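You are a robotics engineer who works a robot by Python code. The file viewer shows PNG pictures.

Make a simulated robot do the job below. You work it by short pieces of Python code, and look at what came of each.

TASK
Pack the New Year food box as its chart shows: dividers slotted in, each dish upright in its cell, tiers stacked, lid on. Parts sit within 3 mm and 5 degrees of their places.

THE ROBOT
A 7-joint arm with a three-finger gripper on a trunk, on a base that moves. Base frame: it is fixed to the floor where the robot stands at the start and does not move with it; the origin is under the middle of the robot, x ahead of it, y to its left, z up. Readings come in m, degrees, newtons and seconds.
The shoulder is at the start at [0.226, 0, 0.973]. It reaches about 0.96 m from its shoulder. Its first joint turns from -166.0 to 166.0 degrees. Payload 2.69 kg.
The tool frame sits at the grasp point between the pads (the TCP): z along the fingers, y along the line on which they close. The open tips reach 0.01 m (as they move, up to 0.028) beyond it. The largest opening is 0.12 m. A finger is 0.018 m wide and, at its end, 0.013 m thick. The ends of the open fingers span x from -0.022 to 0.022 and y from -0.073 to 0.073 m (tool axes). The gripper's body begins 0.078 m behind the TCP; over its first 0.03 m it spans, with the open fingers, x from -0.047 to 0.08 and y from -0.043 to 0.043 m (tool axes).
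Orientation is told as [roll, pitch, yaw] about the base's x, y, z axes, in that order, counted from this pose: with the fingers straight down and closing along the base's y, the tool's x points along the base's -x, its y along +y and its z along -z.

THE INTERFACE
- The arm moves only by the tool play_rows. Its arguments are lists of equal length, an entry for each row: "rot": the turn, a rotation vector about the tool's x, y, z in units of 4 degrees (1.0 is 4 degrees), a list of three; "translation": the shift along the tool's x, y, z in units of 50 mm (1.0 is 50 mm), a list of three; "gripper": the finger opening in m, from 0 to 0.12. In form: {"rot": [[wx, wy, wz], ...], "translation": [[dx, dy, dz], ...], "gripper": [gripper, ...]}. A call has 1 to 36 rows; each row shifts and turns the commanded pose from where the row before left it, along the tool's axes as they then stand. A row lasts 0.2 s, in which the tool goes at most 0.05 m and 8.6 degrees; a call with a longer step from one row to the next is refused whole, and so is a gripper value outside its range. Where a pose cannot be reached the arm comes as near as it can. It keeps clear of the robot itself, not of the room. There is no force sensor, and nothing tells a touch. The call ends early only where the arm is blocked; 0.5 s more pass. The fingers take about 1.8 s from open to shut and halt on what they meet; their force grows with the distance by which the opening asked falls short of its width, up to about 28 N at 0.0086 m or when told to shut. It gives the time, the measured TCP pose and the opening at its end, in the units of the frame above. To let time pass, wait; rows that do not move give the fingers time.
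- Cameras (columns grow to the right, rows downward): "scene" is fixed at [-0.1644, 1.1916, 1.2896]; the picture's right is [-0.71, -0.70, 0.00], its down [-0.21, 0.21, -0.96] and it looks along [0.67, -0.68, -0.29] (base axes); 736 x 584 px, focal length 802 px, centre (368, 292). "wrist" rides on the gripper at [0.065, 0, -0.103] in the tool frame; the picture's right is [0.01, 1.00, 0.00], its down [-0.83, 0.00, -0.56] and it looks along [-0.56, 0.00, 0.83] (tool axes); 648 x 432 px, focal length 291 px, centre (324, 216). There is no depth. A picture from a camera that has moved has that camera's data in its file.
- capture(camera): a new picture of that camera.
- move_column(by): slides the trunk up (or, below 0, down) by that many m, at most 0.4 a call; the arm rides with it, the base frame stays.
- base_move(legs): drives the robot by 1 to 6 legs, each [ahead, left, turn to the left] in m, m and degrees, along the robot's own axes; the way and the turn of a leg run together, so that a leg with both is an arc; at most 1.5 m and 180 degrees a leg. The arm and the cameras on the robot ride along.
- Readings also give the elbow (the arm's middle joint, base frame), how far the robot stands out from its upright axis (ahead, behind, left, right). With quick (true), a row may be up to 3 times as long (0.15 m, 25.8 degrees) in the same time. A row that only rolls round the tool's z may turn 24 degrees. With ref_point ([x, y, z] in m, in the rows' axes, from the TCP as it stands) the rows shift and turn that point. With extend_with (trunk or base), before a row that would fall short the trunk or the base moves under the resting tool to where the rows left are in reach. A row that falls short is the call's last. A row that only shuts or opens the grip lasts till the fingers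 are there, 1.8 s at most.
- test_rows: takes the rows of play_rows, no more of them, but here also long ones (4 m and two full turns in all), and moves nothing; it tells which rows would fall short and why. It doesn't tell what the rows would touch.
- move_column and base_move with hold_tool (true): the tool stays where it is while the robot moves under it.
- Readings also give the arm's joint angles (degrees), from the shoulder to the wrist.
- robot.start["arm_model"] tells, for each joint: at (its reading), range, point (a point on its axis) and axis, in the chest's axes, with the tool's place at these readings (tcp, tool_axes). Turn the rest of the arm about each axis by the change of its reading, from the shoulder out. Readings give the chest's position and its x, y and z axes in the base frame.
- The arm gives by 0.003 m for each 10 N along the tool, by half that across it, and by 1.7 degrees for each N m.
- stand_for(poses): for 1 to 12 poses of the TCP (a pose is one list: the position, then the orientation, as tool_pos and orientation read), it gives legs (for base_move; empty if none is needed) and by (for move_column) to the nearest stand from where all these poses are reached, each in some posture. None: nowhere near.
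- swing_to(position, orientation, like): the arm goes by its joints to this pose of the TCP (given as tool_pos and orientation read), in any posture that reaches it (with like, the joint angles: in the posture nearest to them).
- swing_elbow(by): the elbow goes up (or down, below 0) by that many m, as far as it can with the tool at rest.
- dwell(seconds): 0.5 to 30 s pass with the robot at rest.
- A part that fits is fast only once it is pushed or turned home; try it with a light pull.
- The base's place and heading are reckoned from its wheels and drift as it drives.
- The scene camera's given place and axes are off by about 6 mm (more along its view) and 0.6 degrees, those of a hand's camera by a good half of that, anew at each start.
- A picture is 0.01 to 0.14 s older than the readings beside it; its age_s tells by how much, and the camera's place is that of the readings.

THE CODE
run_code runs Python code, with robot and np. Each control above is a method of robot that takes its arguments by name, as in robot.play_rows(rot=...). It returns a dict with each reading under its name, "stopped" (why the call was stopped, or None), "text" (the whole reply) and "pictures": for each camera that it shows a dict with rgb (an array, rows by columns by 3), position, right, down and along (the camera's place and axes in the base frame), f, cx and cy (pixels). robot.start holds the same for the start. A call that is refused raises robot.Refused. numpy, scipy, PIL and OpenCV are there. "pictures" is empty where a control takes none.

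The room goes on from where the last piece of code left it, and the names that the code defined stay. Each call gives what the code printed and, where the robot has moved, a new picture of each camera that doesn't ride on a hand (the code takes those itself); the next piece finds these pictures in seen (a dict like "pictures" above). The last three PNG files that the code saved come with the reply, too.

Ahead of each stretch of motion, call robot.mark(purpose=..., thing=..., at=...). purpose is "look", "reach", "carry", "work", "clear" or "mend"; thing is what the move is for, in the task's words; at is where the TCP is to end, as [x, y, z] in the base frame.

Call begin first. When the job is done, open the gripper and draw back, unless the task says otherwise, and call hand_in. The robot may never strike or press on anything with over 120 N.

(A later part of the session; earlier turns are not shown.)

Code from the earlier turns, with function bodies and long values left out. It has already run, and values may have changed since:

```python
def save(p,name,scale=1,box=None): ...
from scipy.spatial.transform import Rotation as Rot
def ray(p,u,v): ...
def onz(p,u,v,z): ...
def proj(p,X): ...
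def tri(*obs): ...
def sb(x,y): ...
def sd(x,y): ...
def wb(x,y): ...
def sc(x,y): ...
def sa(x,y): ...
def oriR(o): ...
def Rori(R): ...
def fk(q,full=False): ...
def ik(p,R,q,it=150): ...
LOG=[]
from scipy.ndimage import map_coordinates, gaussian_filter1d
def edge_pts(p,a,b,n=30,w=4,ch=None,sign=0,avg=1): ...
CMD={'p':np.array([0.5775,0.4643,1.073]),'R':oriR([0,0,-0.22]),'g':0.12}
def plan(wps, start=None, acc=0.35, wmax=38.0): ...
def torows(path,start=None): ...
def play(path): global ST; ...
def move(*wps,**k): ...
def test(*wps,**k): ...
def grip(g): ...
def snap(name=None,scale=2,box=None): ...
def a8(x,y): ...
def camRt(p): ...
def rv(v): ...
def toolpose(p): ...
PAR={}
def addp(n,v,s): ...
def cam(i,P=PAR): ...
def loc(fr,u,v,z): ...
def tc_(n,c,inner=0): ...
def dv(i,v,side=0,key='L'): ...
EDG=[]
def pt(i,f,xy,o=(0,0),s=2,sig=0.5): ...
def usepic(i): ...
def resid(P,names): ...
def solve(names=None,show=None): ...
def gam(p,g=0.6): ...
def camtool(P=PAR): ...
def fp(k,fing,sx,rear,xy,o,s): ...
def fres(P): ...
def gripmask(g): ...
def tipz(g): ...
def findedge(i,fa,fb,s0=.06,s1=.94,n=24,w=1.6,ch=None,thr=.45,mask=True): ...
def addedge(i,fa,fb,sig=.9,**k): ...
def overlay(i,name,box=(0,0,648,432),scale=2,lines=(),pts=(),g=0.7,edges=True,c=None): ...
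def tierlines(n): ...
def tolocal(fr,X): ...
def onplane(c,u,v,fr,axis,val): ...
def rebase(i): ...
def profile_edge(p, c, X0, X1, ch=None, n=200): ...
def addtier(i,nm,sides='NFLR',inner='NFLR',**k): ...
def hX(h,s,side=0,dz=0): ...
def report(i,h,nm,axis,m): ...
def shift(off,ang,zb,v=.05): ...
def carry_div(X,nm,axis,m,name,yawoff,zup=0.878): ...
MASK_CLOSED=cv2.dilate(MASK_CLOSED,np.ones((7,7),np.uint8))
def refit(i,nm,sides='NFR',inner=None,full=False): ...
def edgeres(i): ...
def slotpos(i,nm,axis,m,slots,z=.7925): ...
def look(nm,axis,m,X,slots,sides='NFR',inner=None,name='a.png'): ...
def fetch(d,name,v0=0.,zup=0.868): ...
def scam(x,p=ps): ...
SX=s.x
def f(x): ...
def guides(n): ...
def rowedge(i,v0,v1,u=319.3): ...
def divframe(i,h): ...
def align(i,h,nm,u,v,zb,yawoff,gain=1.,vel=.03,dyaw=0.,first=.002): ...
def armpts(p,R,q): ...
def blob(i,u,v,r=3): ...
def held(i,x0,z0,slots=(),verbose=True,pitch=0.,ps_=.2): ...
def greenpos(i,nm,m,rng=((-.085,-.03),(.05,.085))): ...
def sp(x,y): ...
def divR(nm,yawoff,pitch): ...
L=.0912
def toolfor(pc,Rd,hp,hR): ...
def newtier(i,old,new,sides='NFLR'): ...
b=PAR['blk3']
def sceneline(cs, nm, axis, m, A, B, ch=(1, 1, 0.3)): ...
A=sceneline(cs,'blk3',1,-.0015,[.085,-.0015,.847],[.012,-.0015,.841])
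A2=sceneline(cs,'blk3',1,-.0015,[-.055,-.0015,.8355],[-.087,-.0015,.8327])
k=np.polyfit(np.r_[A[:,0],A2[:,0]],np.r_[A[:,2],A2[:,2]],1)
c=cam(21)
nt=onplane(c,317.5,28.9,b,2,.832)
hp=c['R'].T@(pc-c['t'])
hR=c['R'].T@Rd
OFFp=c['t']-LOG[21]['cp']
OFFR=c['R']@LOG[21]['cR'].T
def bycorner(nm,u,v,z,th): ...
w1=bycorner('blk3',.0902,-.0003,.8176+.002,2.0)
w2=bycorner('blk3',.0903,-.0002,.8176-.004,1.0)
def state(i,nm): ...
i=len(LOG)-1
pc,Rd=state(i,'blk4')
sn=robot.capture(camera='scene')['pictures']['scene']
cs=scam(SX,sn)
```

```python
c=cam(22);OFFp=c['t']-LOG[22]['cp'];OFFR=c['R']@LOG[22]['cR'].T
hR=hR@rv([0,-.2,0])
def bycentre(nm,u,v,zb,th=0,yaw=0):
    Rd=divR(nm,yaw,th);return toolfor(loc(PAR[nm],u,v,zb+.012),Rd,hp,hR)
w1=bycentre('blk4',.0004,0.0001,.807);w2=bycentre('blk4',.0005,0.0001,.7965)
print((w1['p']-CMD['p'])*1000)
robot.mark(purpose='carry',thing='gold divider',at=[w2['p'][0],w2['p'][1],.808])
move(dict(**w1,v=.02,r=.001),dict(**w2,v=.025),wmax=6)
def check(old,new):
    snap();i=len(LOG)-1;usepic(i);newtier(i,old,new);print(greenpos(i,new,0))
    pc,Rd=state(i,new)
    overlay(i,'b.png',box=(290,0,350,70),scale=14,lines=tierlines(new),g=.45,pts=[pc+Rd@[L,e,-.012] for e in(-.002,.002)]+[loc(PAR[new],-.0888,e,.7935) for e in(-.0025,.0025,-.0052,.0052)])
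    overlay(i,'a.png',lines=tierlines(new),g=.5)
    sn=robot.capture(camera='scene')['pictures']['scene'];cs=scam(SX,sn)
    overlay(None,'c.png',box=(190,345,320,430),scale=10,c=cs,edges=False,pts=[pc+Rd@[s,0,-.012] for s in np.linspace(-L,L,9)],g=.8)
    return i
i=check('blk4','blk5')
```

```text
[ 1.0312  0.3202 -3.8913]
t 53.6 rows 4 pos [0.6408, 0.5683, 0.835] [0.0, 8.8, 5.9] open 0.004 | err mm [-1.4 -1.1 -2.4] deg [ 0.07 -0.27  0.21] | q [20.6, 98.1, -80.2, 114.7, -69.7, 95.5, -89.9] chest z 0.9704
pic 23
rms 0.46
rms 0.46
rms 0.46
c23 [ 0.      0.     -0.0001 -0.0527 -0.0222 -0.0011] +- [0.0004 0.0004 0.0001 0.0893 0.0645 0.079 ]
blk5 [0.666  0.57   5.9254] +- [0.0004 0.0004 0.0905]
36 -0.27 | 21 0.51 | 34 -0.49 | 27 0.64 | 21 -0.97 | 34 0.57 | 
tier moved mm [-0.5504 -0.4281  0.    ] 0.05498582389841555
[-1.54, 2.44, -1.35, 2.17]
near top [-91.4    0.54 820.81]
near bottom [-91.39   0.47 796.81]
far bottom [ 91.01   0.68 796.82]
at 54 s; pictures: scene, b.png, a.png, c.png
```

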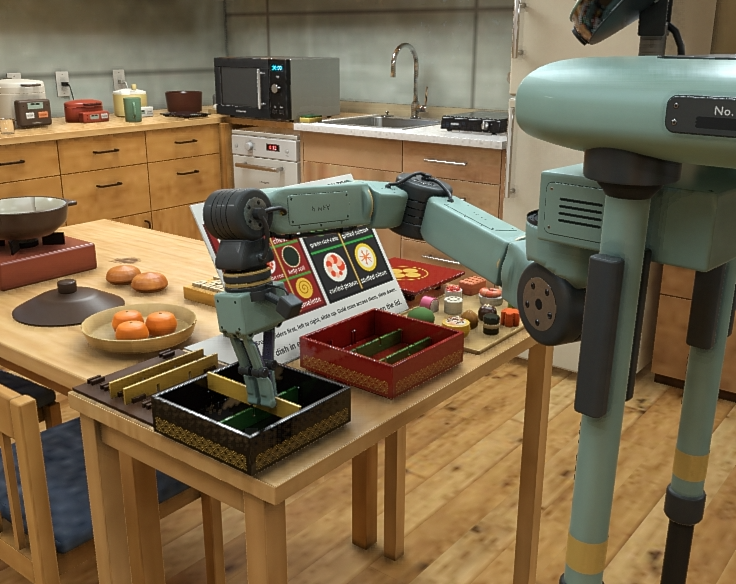

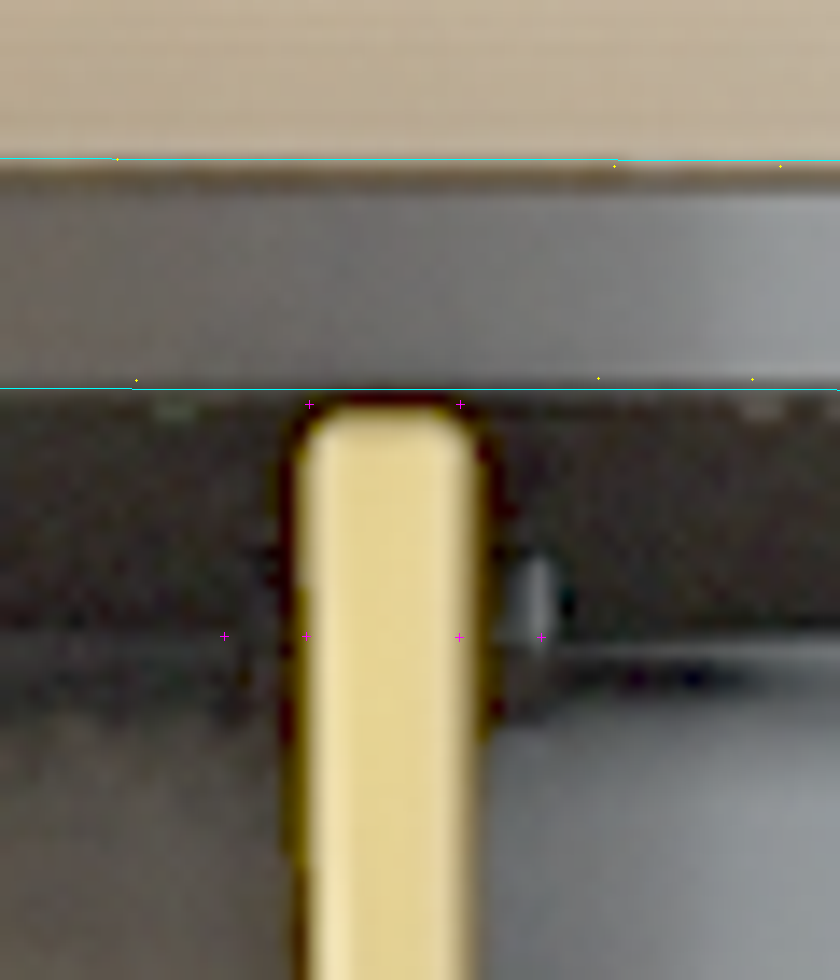

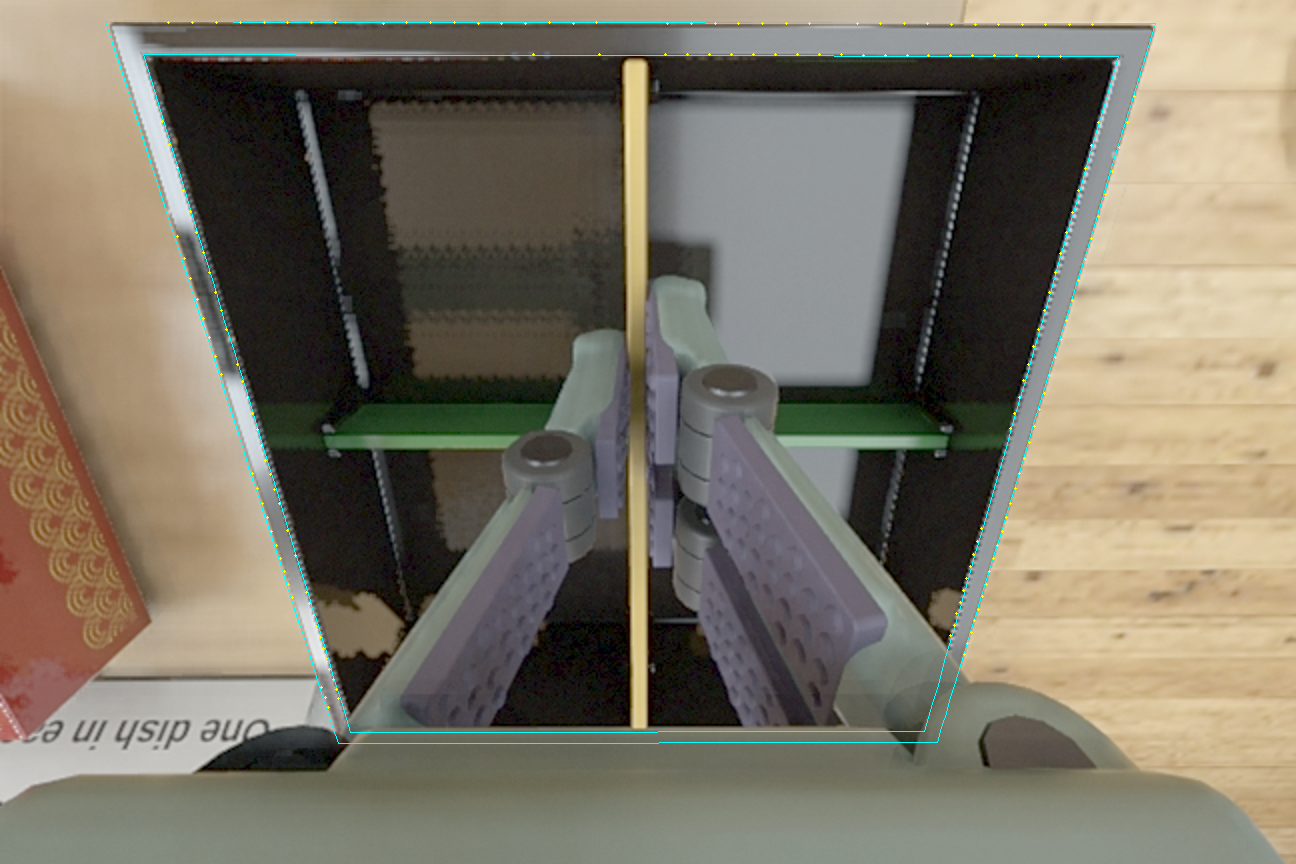

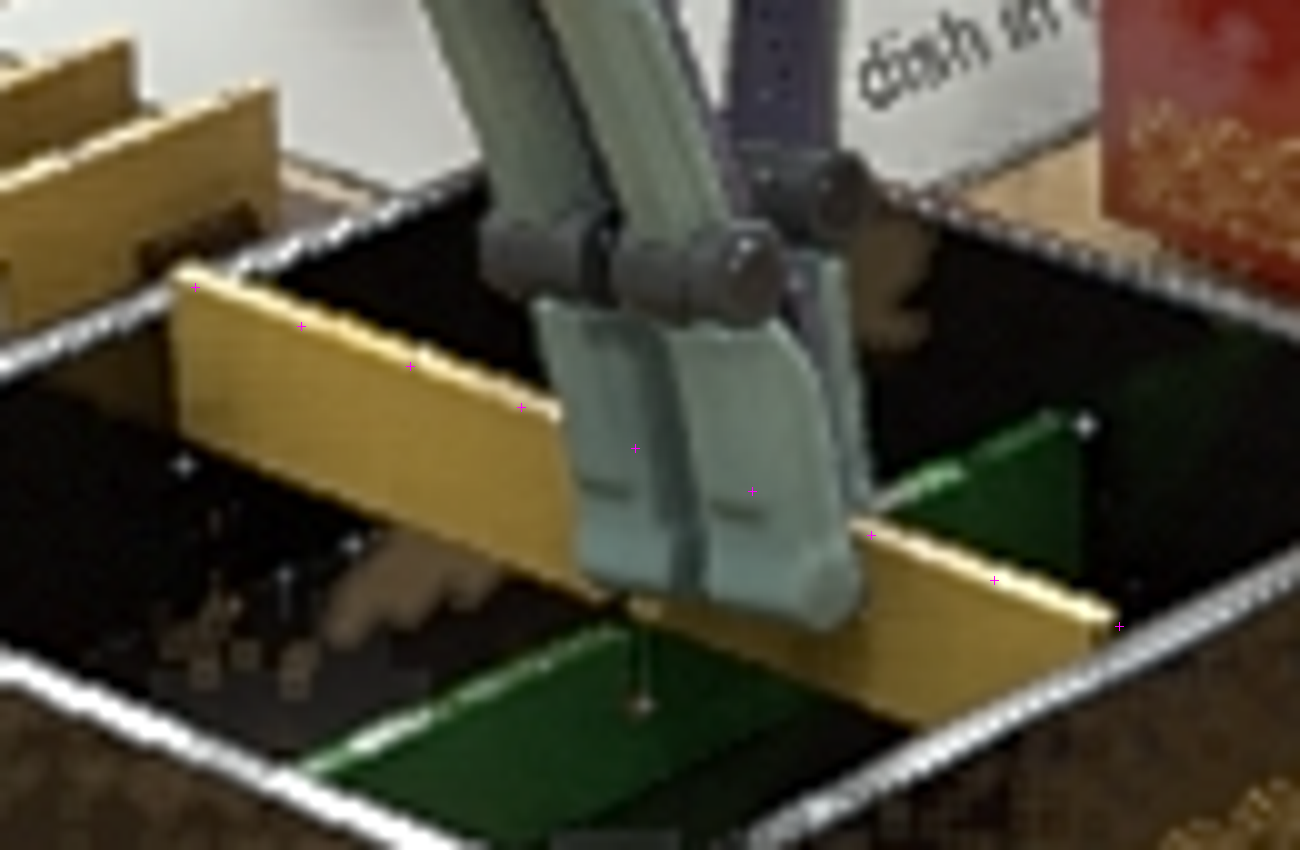

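```python
def setoff(i):
    global OFFp,OFFR
    c=cam(i);OFFp=c['t']-LOG[i]['cp'];OFFR=c['R']@LOG[i]['cR'].T
setoff(23)
w1=bycentre('blk5',.0003,0.0002,.7955);w2=bycentre('blk5',.0003,0.0002,.7895)
print((w1['p']-CMD['p'])*1000)
move(dict(**w1,v=.01,r=.0005),dict(**w2,v=.015),wmax=6)
i=check('blk5','blk6')
```

```text
[ 0.5414 -0.4065 -1.3146]
t 54.5 rows 3 pos [0.6429, 0.5697, 0.8299] [0.0, 8.8, 5.9] open 0.004 | err mm [ 0.1  0.7 -0.2] deg [-0.09 -0.29  0.27] | q [20.6, 97.6, -80.9, 115.0, -70.5, 95.0, -89.9] chest z 0.9704
pic 24
rms 0.47
rms 0.46
rms 0.46
c24 [-0.     -0.      0.0001 -0.0673 -0.0129 -0.0008] +- [0.0004 0.0004 0.0001 0.0953 0.0628 0.079 ]
blk6 [0.6665 0.5701 5.9538] +- [0.0004 0.0004 0.0888]
38 -0.14 | 20 0.28 | 33 -0.55 | 28 0.7 | 19 -1.12 | 35 0.53 | 
tier moved mm [0.5356 0.0403 0.    ] 0.028337982696857722
[-1.49, 2.36, -1.36, 2.13]
near top [-91.3    0.65 814.11]
near bottom [-91.28   0.58 790.11]
far bottom [ 91.12   0.77 790.25]
at 55 s; pictures: scene, b.png, a.png, c.png
```

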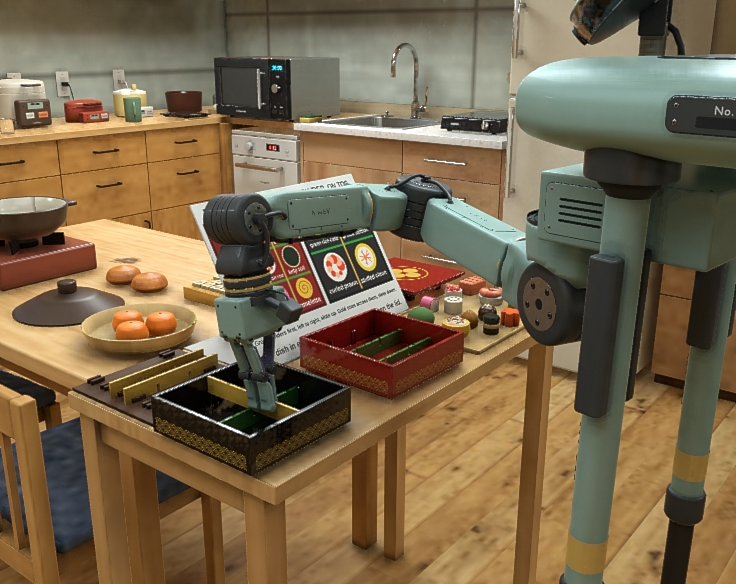

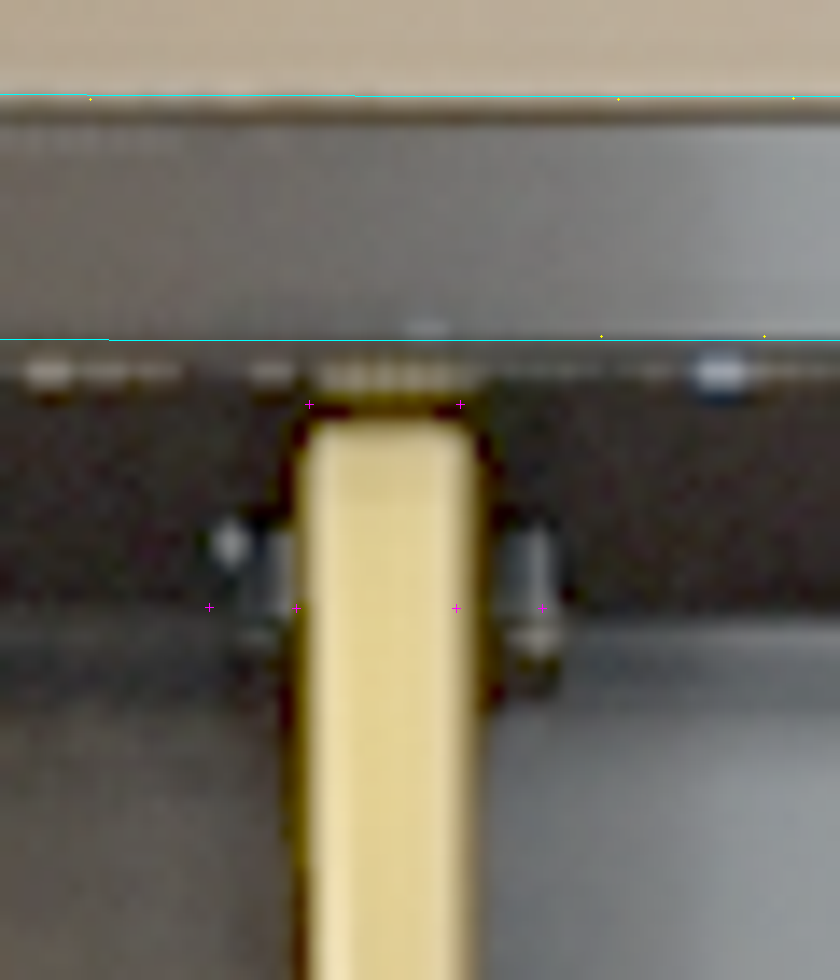

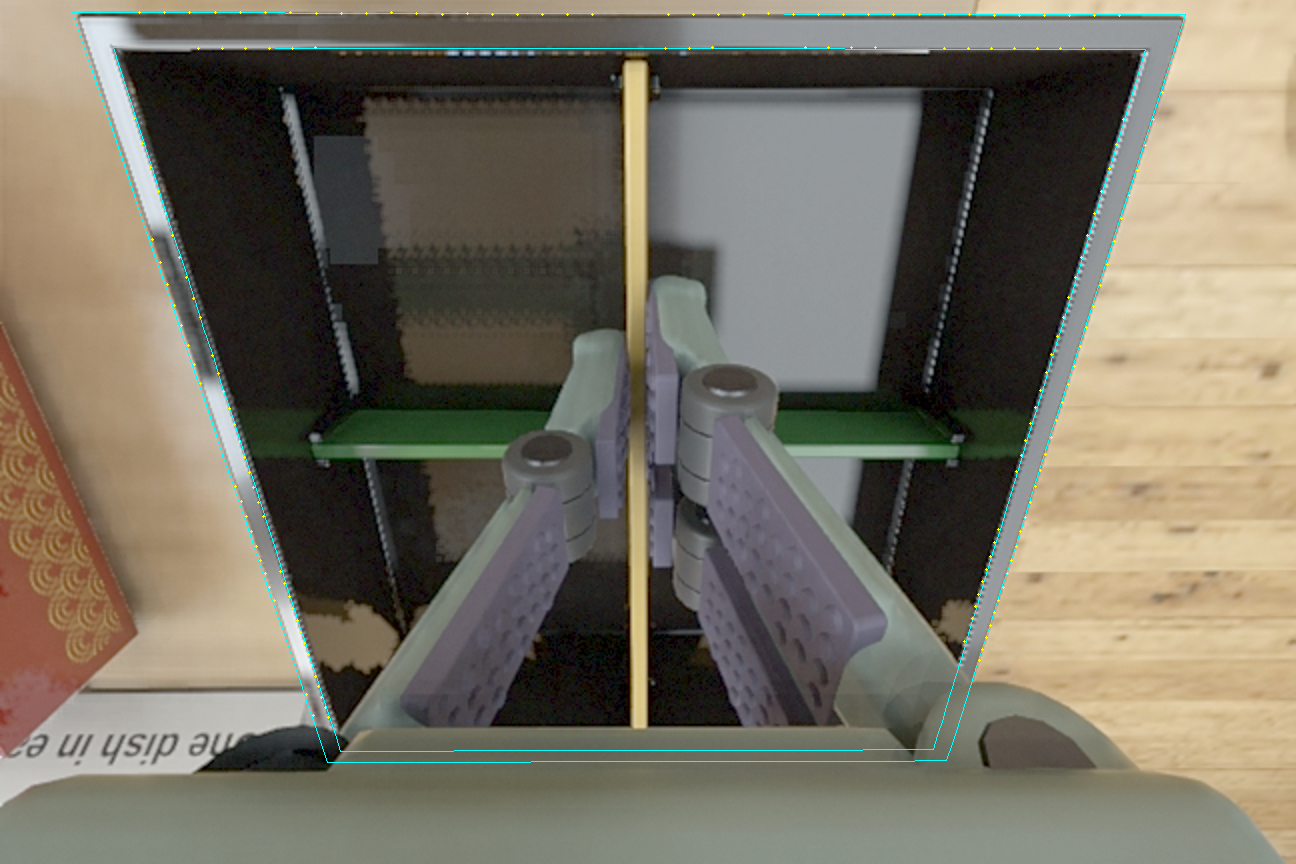

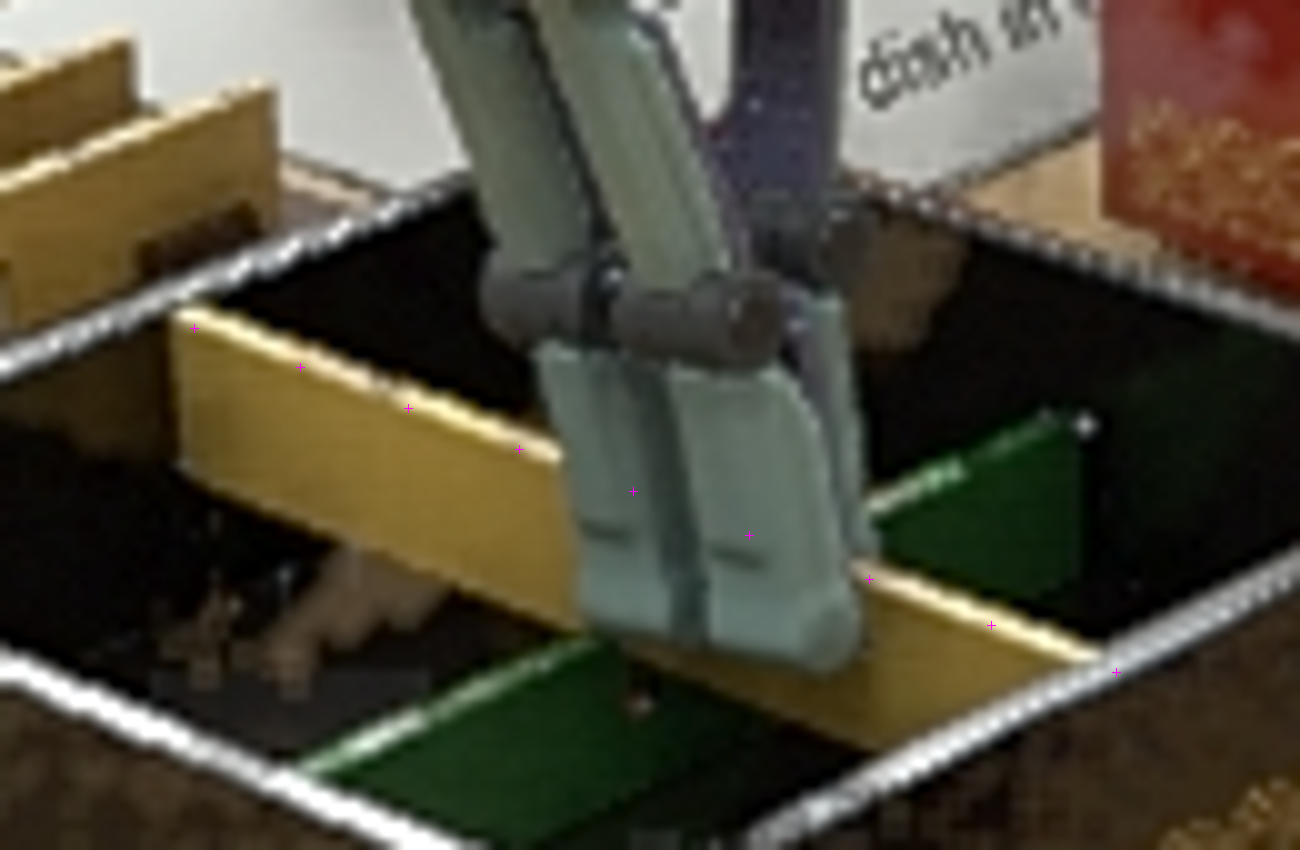

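```python
move(dict(p=CMD['p']+[0,0,-.009],v=.02))
i=check('blk6','blk7')
```

```text
t 55.7 rows 3 pos [0.6434, 0.5694, 0.8209] [0.1, 8.6, 5.7] open 0.004 | err mm [ 0.6  0.4 -0.2] deg [ 0.02 -0.48  0.06] | q [20.8, 96.9, -82.0, 115.3, -71.5, 94.3, -89.7] chest z 0.9704
pic 25
rms 0.47
rms 0.47
rms 0.47
c25 [-0.     -0.     -0.0007 -0.0548  0.0106  0.0029] +- [0.0004 0.0004 0.0001 0.0904 0.0614 0.0791]
blk7 [0.667  0.5709 5.8188] +- [0.0004 0.0004 0.0931]
33 -0.0 | 31 -0.62 | 26 0.7 | 12 -1.33 | 35 0.39 | 
tier moved mm [0.5522 0.7316 0.    ] -0.1349747703897748
[-1.14, 2.55, -1.27, 2.36]
near top [-91.06   0.62 804.42]
near bottom [-91.     0.58 780.42]
far bottom [ 91.4    0.34 780.82]
at 56 s; pictures: scene, b.png, a.png, c.png
```

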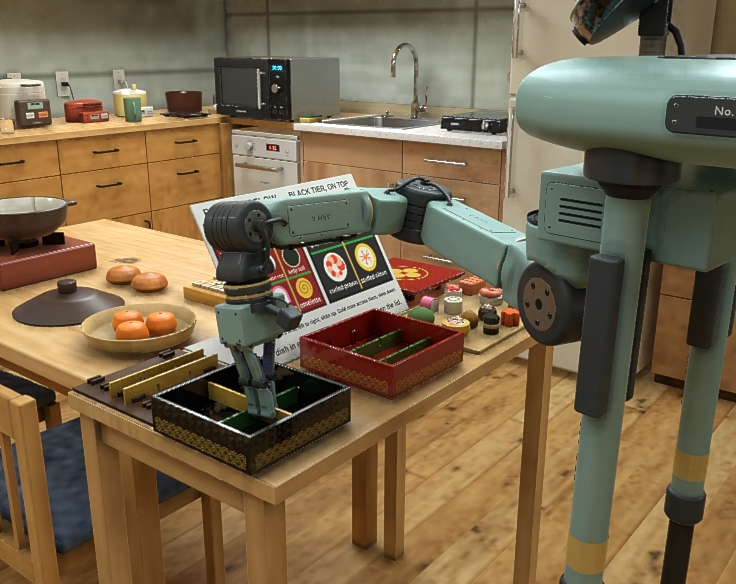

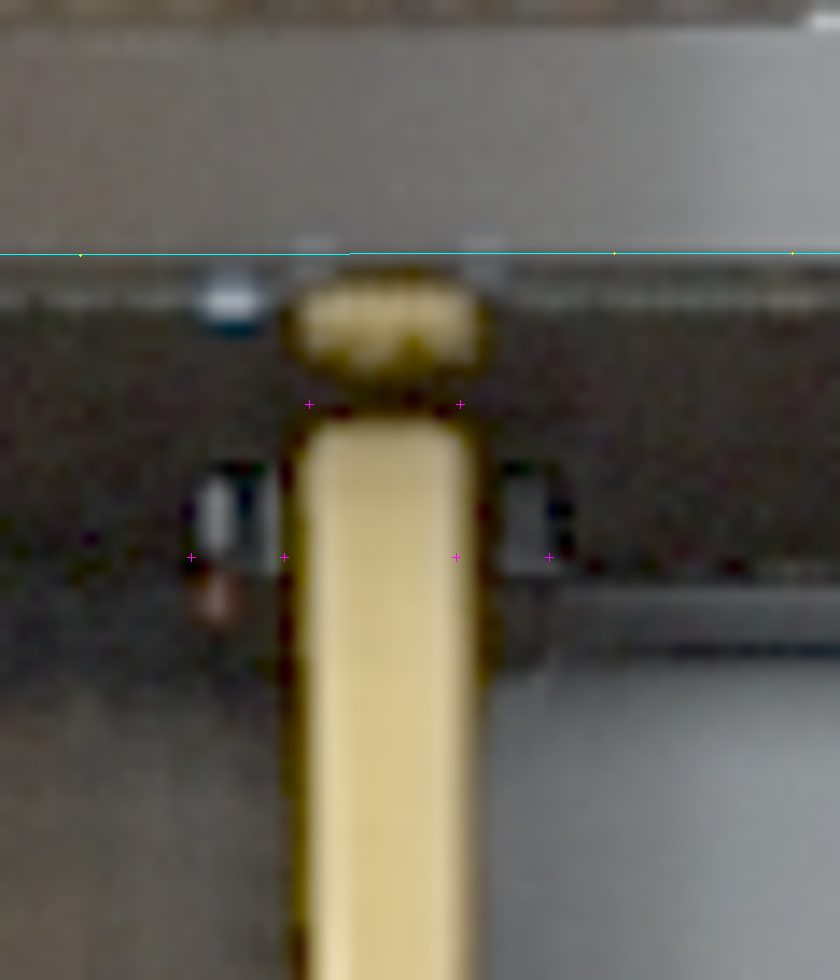

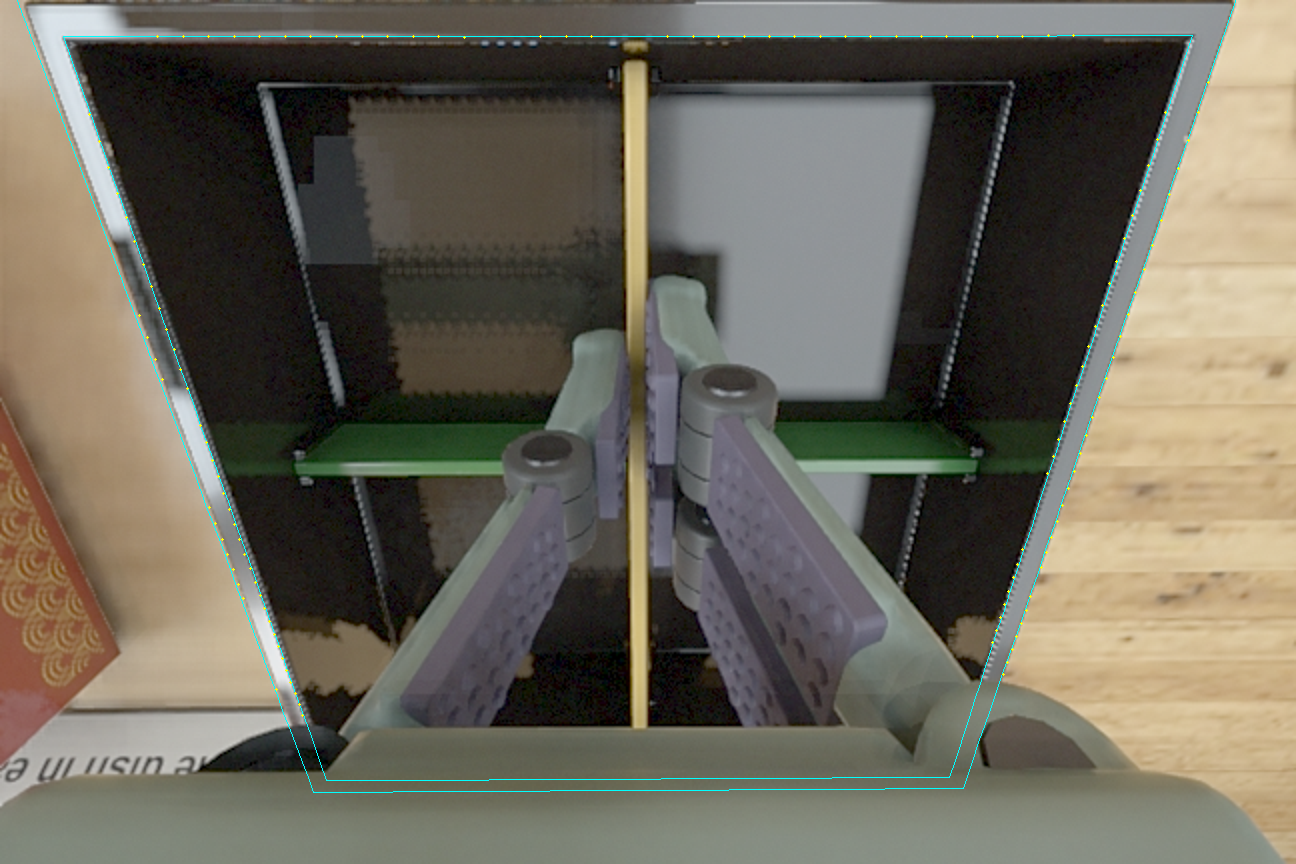

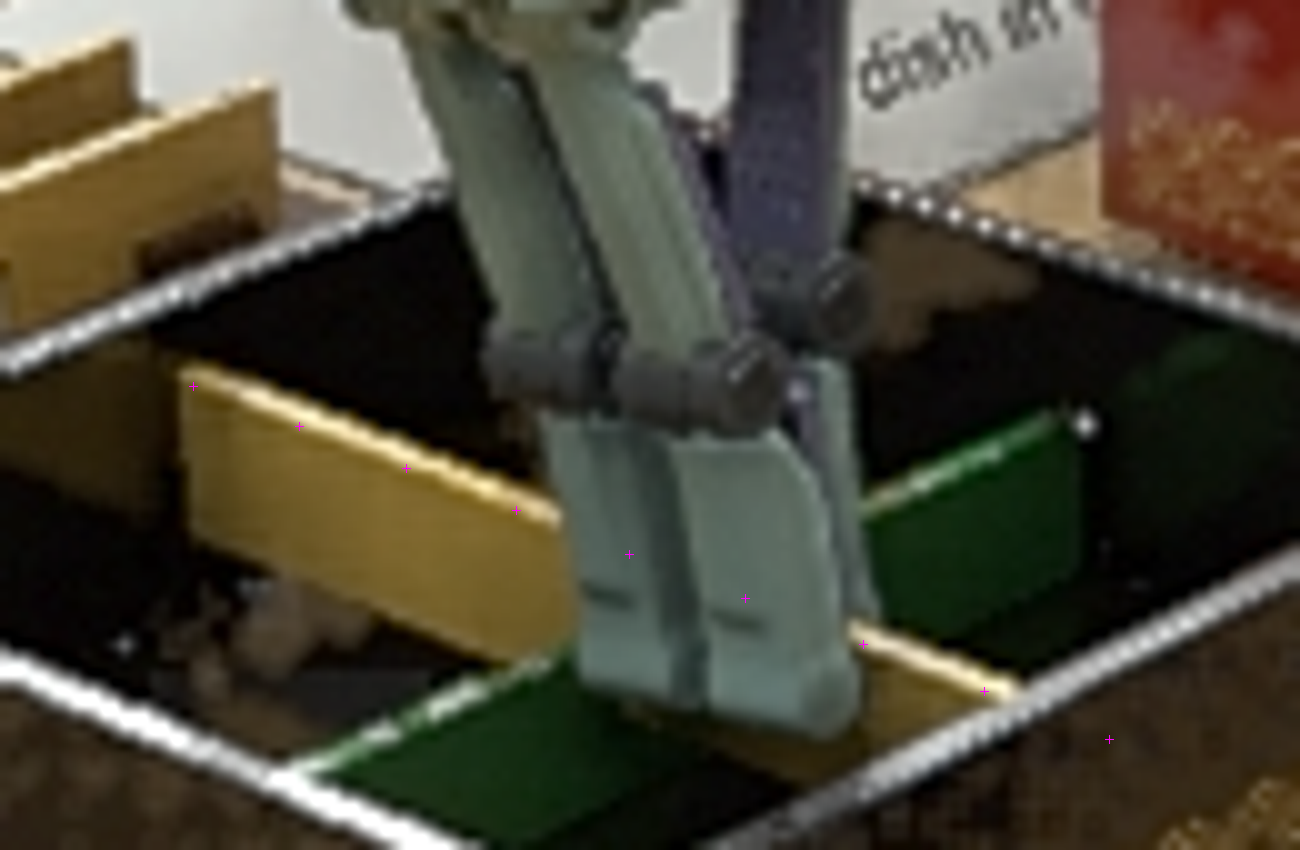

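```python
def greenends(i,nm,m,z=.7936):
    c=cam(i);o=[]
    for s in(-1,1):
        A,B=loc(PAR[nm],m,s*.087,z),loc(PAR[nm],m,s*.095,z)
        f,U,g=profile_edge(LOG[i],c,A,B);j=np.argmin(g[10:-10,1])+10;o.append(s*(87+8*f[j]))
    return np.round(o,2),round(np.mean(o),2)
for i,nm in[(22,'blk4'),(23,'blk5'),(24,'blk6'),(25,'blk7')]: print(greenends(i,nm,.0006))
overlay(25,'a.png',box=(135,210,175,250),scale=16,g=.5,pts=[loc(PAR['blk7'],.0006+e,-.0912,.7936) for e in(-.002,.002)])
overlay(25,'b.png',box=(465,210,505,250),scale=16,g=.5,pts=[loc(PAR['blk7'],.0006+e,.0912,.7936) for e in(-.002,.002)])
```

```text
(array([-91.3 ,  90.98]), np.float64(-0.16))
(array([-91.22,  90.9 ]), np.float64(-0.16))
(array([-91.22,  91.02]), np.float64(-0.1))
(array([-91.26,  91.14]), np.float64(-0.06))
at 56 s; pictures: a.png, b.png
```

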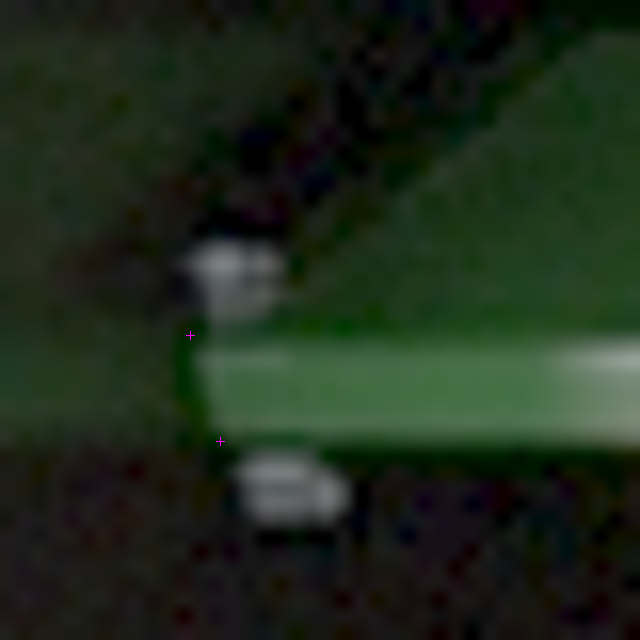

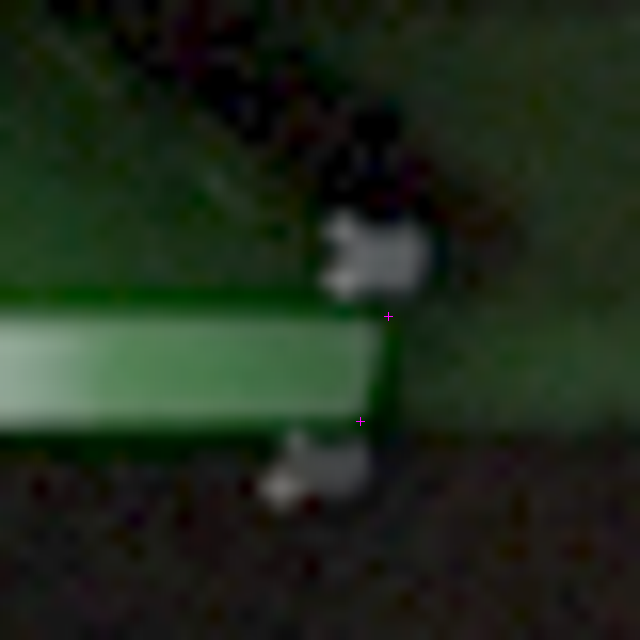

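```python
d=loc([0,0,5.9],0,-.0004,0)
move(dict(p=CMD['p']+d+[0,0,-.0005],v=.008,r=.0003),dict(p=CMD['p']+d+[0,0,-.0118],v=.015))
i=check('blk7','blk8')
```

```text
t 57.0 rows 5 pos [0.643, 0.569, 0.8092] [-0.1, 8.8, 5.4] open 0.004 | err mm [ 0.2  0.4 -0.1] deg [-0.19 -0.3  -0.21] | q [20.8, 96.2, -83.1, 115.8, -72.6, 93.4, -89.6] chest z 0.9704
pic 26
rms 0.48
rms 0.47
rms 0.47
c26 [-0.      0.      0.0002 -0.0721  0.0064  0.0035] +- [0.0004 0.0004 0.0001 0.0981 0.0599 0.0791]
blk8 [0.6674 0.5699 5.7053] +- [0.0004 0.0004 0.0954]
26 -0.0 | 29 -0.62 | 24 0.8 | 12 -1.43 | 28 0.47 | 
tier moved mm [ 0.2573 -1.0054  0.    ] -0.11349346530549109
[-1.37, 2.57, -1.41, 2.14]
near top [-91.62   0.95 793.52]
near bottom [-91.6    0.87 769.52]
far bottom [ 90.8    0.3  769.67]
at 57 s; pictures: scene, b.png, a.png, c.png
```

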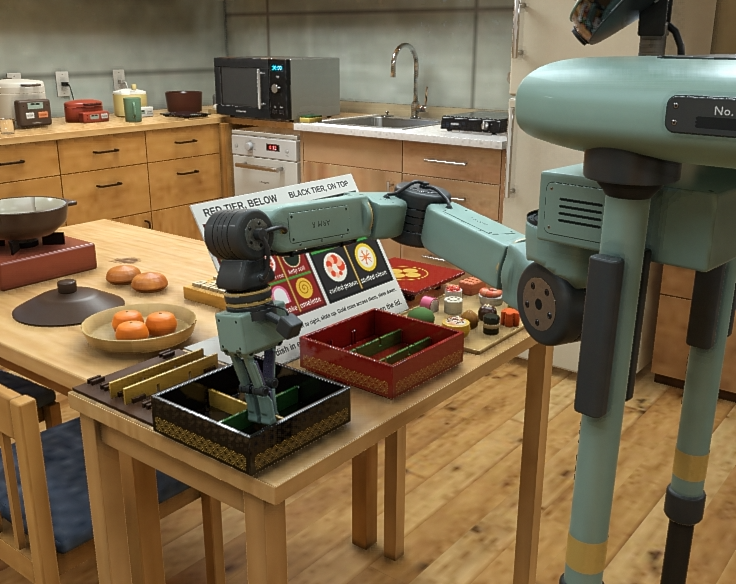

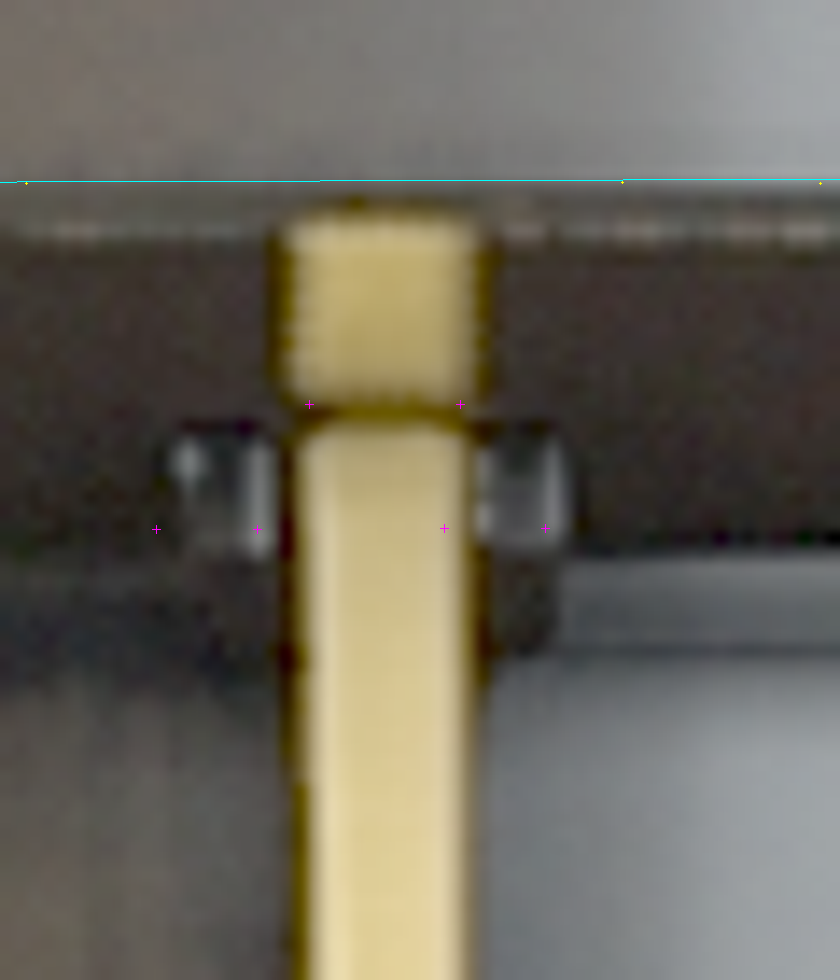

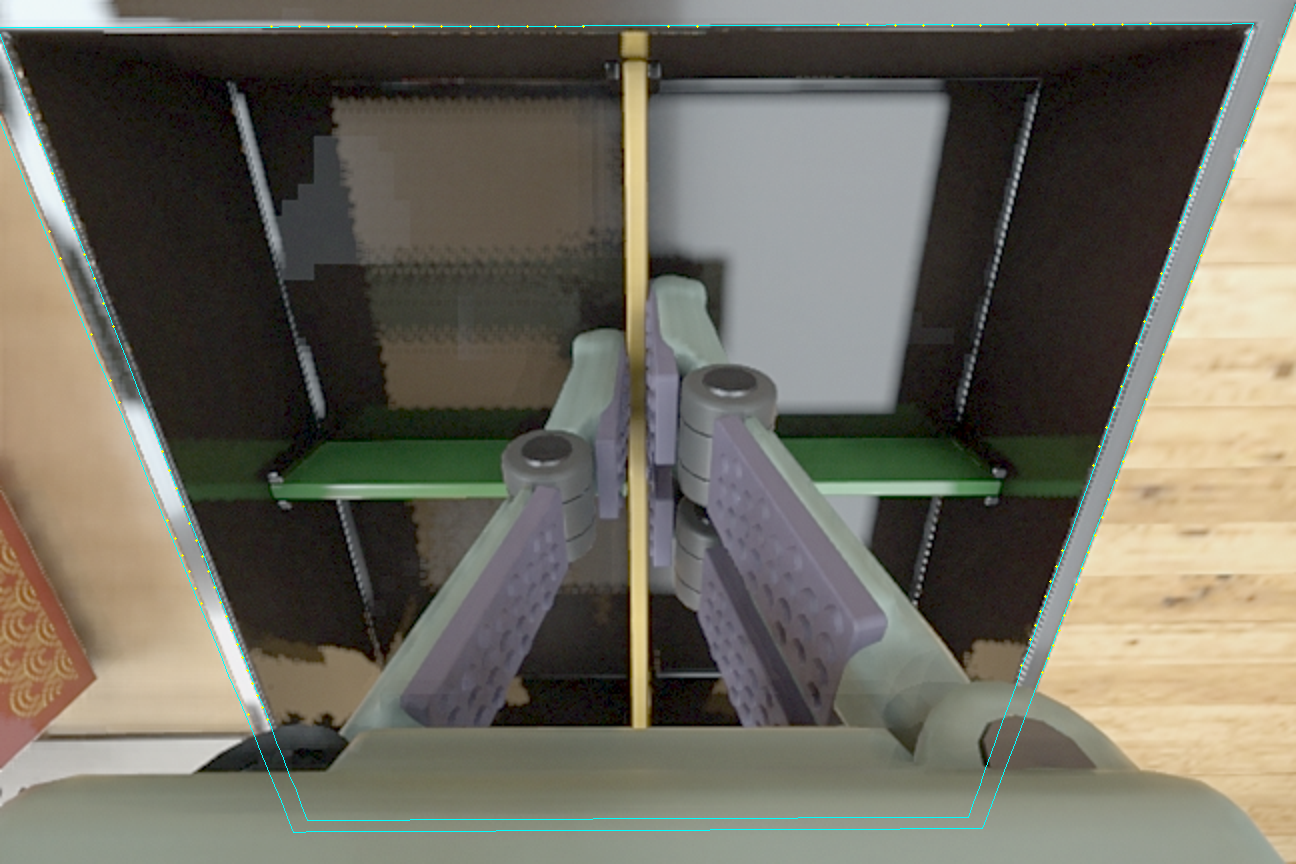

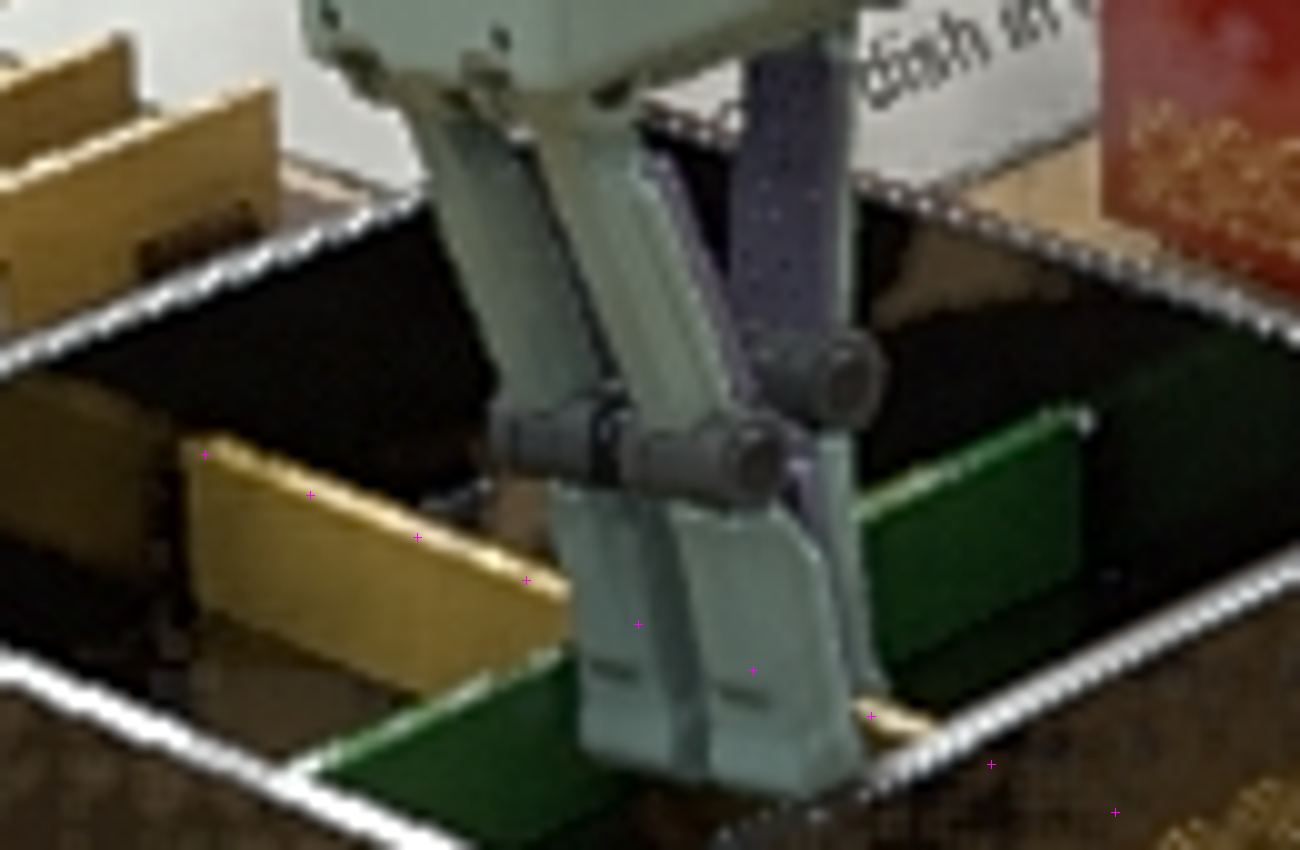

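```python
SCN=[]
def scene():
    sn=robot.capture(camera='scene')['pictures']['scene'];SCN.append(sn);return scam(SX,sn)
X=fetch(3,'gold divider',v0=.001)
cs=scene();overlay(None,'b.png',box=(140,295,480,480),scale=4,c=cs,edges=False,lines=tierlines('blk8')+tierlines('red'),g=.8)
```

```text
t 57.6 rows 1 pos [0.6427, 0.5689, 0.809] [-0.1, 8.8, 5.5] open 0.018 | err mm [-0.1  0.3 -0.3] deg [-0.19 -0.3  -0.11] | q [20.9, 96.1, -83.1, 115.9, -72.7, 93.4, -89.6] chest z 0.9704
t 61.8 rows 19 pos [0.9047, 0.5749, 0.8037] [-0.2, 0.2, -83.5] open 0.018 | err mm [ 1.2 -1.4  0.2] deg [0.18 0.22 0.22] | q [8.8, 101.1, -95.5, 68.2, -77.6, 89.1, -37.9] chest z 0.9704
pic 27
rms 0.47
rms 0.47
c27 [-0.0003 -0.     -0.     -0.0005  0.0033 -0.0013] +- [0.0001 0.0004 0.0003 0.0794 0.0795 0.0587]
divider in tool mm [ 0.0296  0.0906 13.7118]
at 62 s; pictures: scene, a.png, b.png
```

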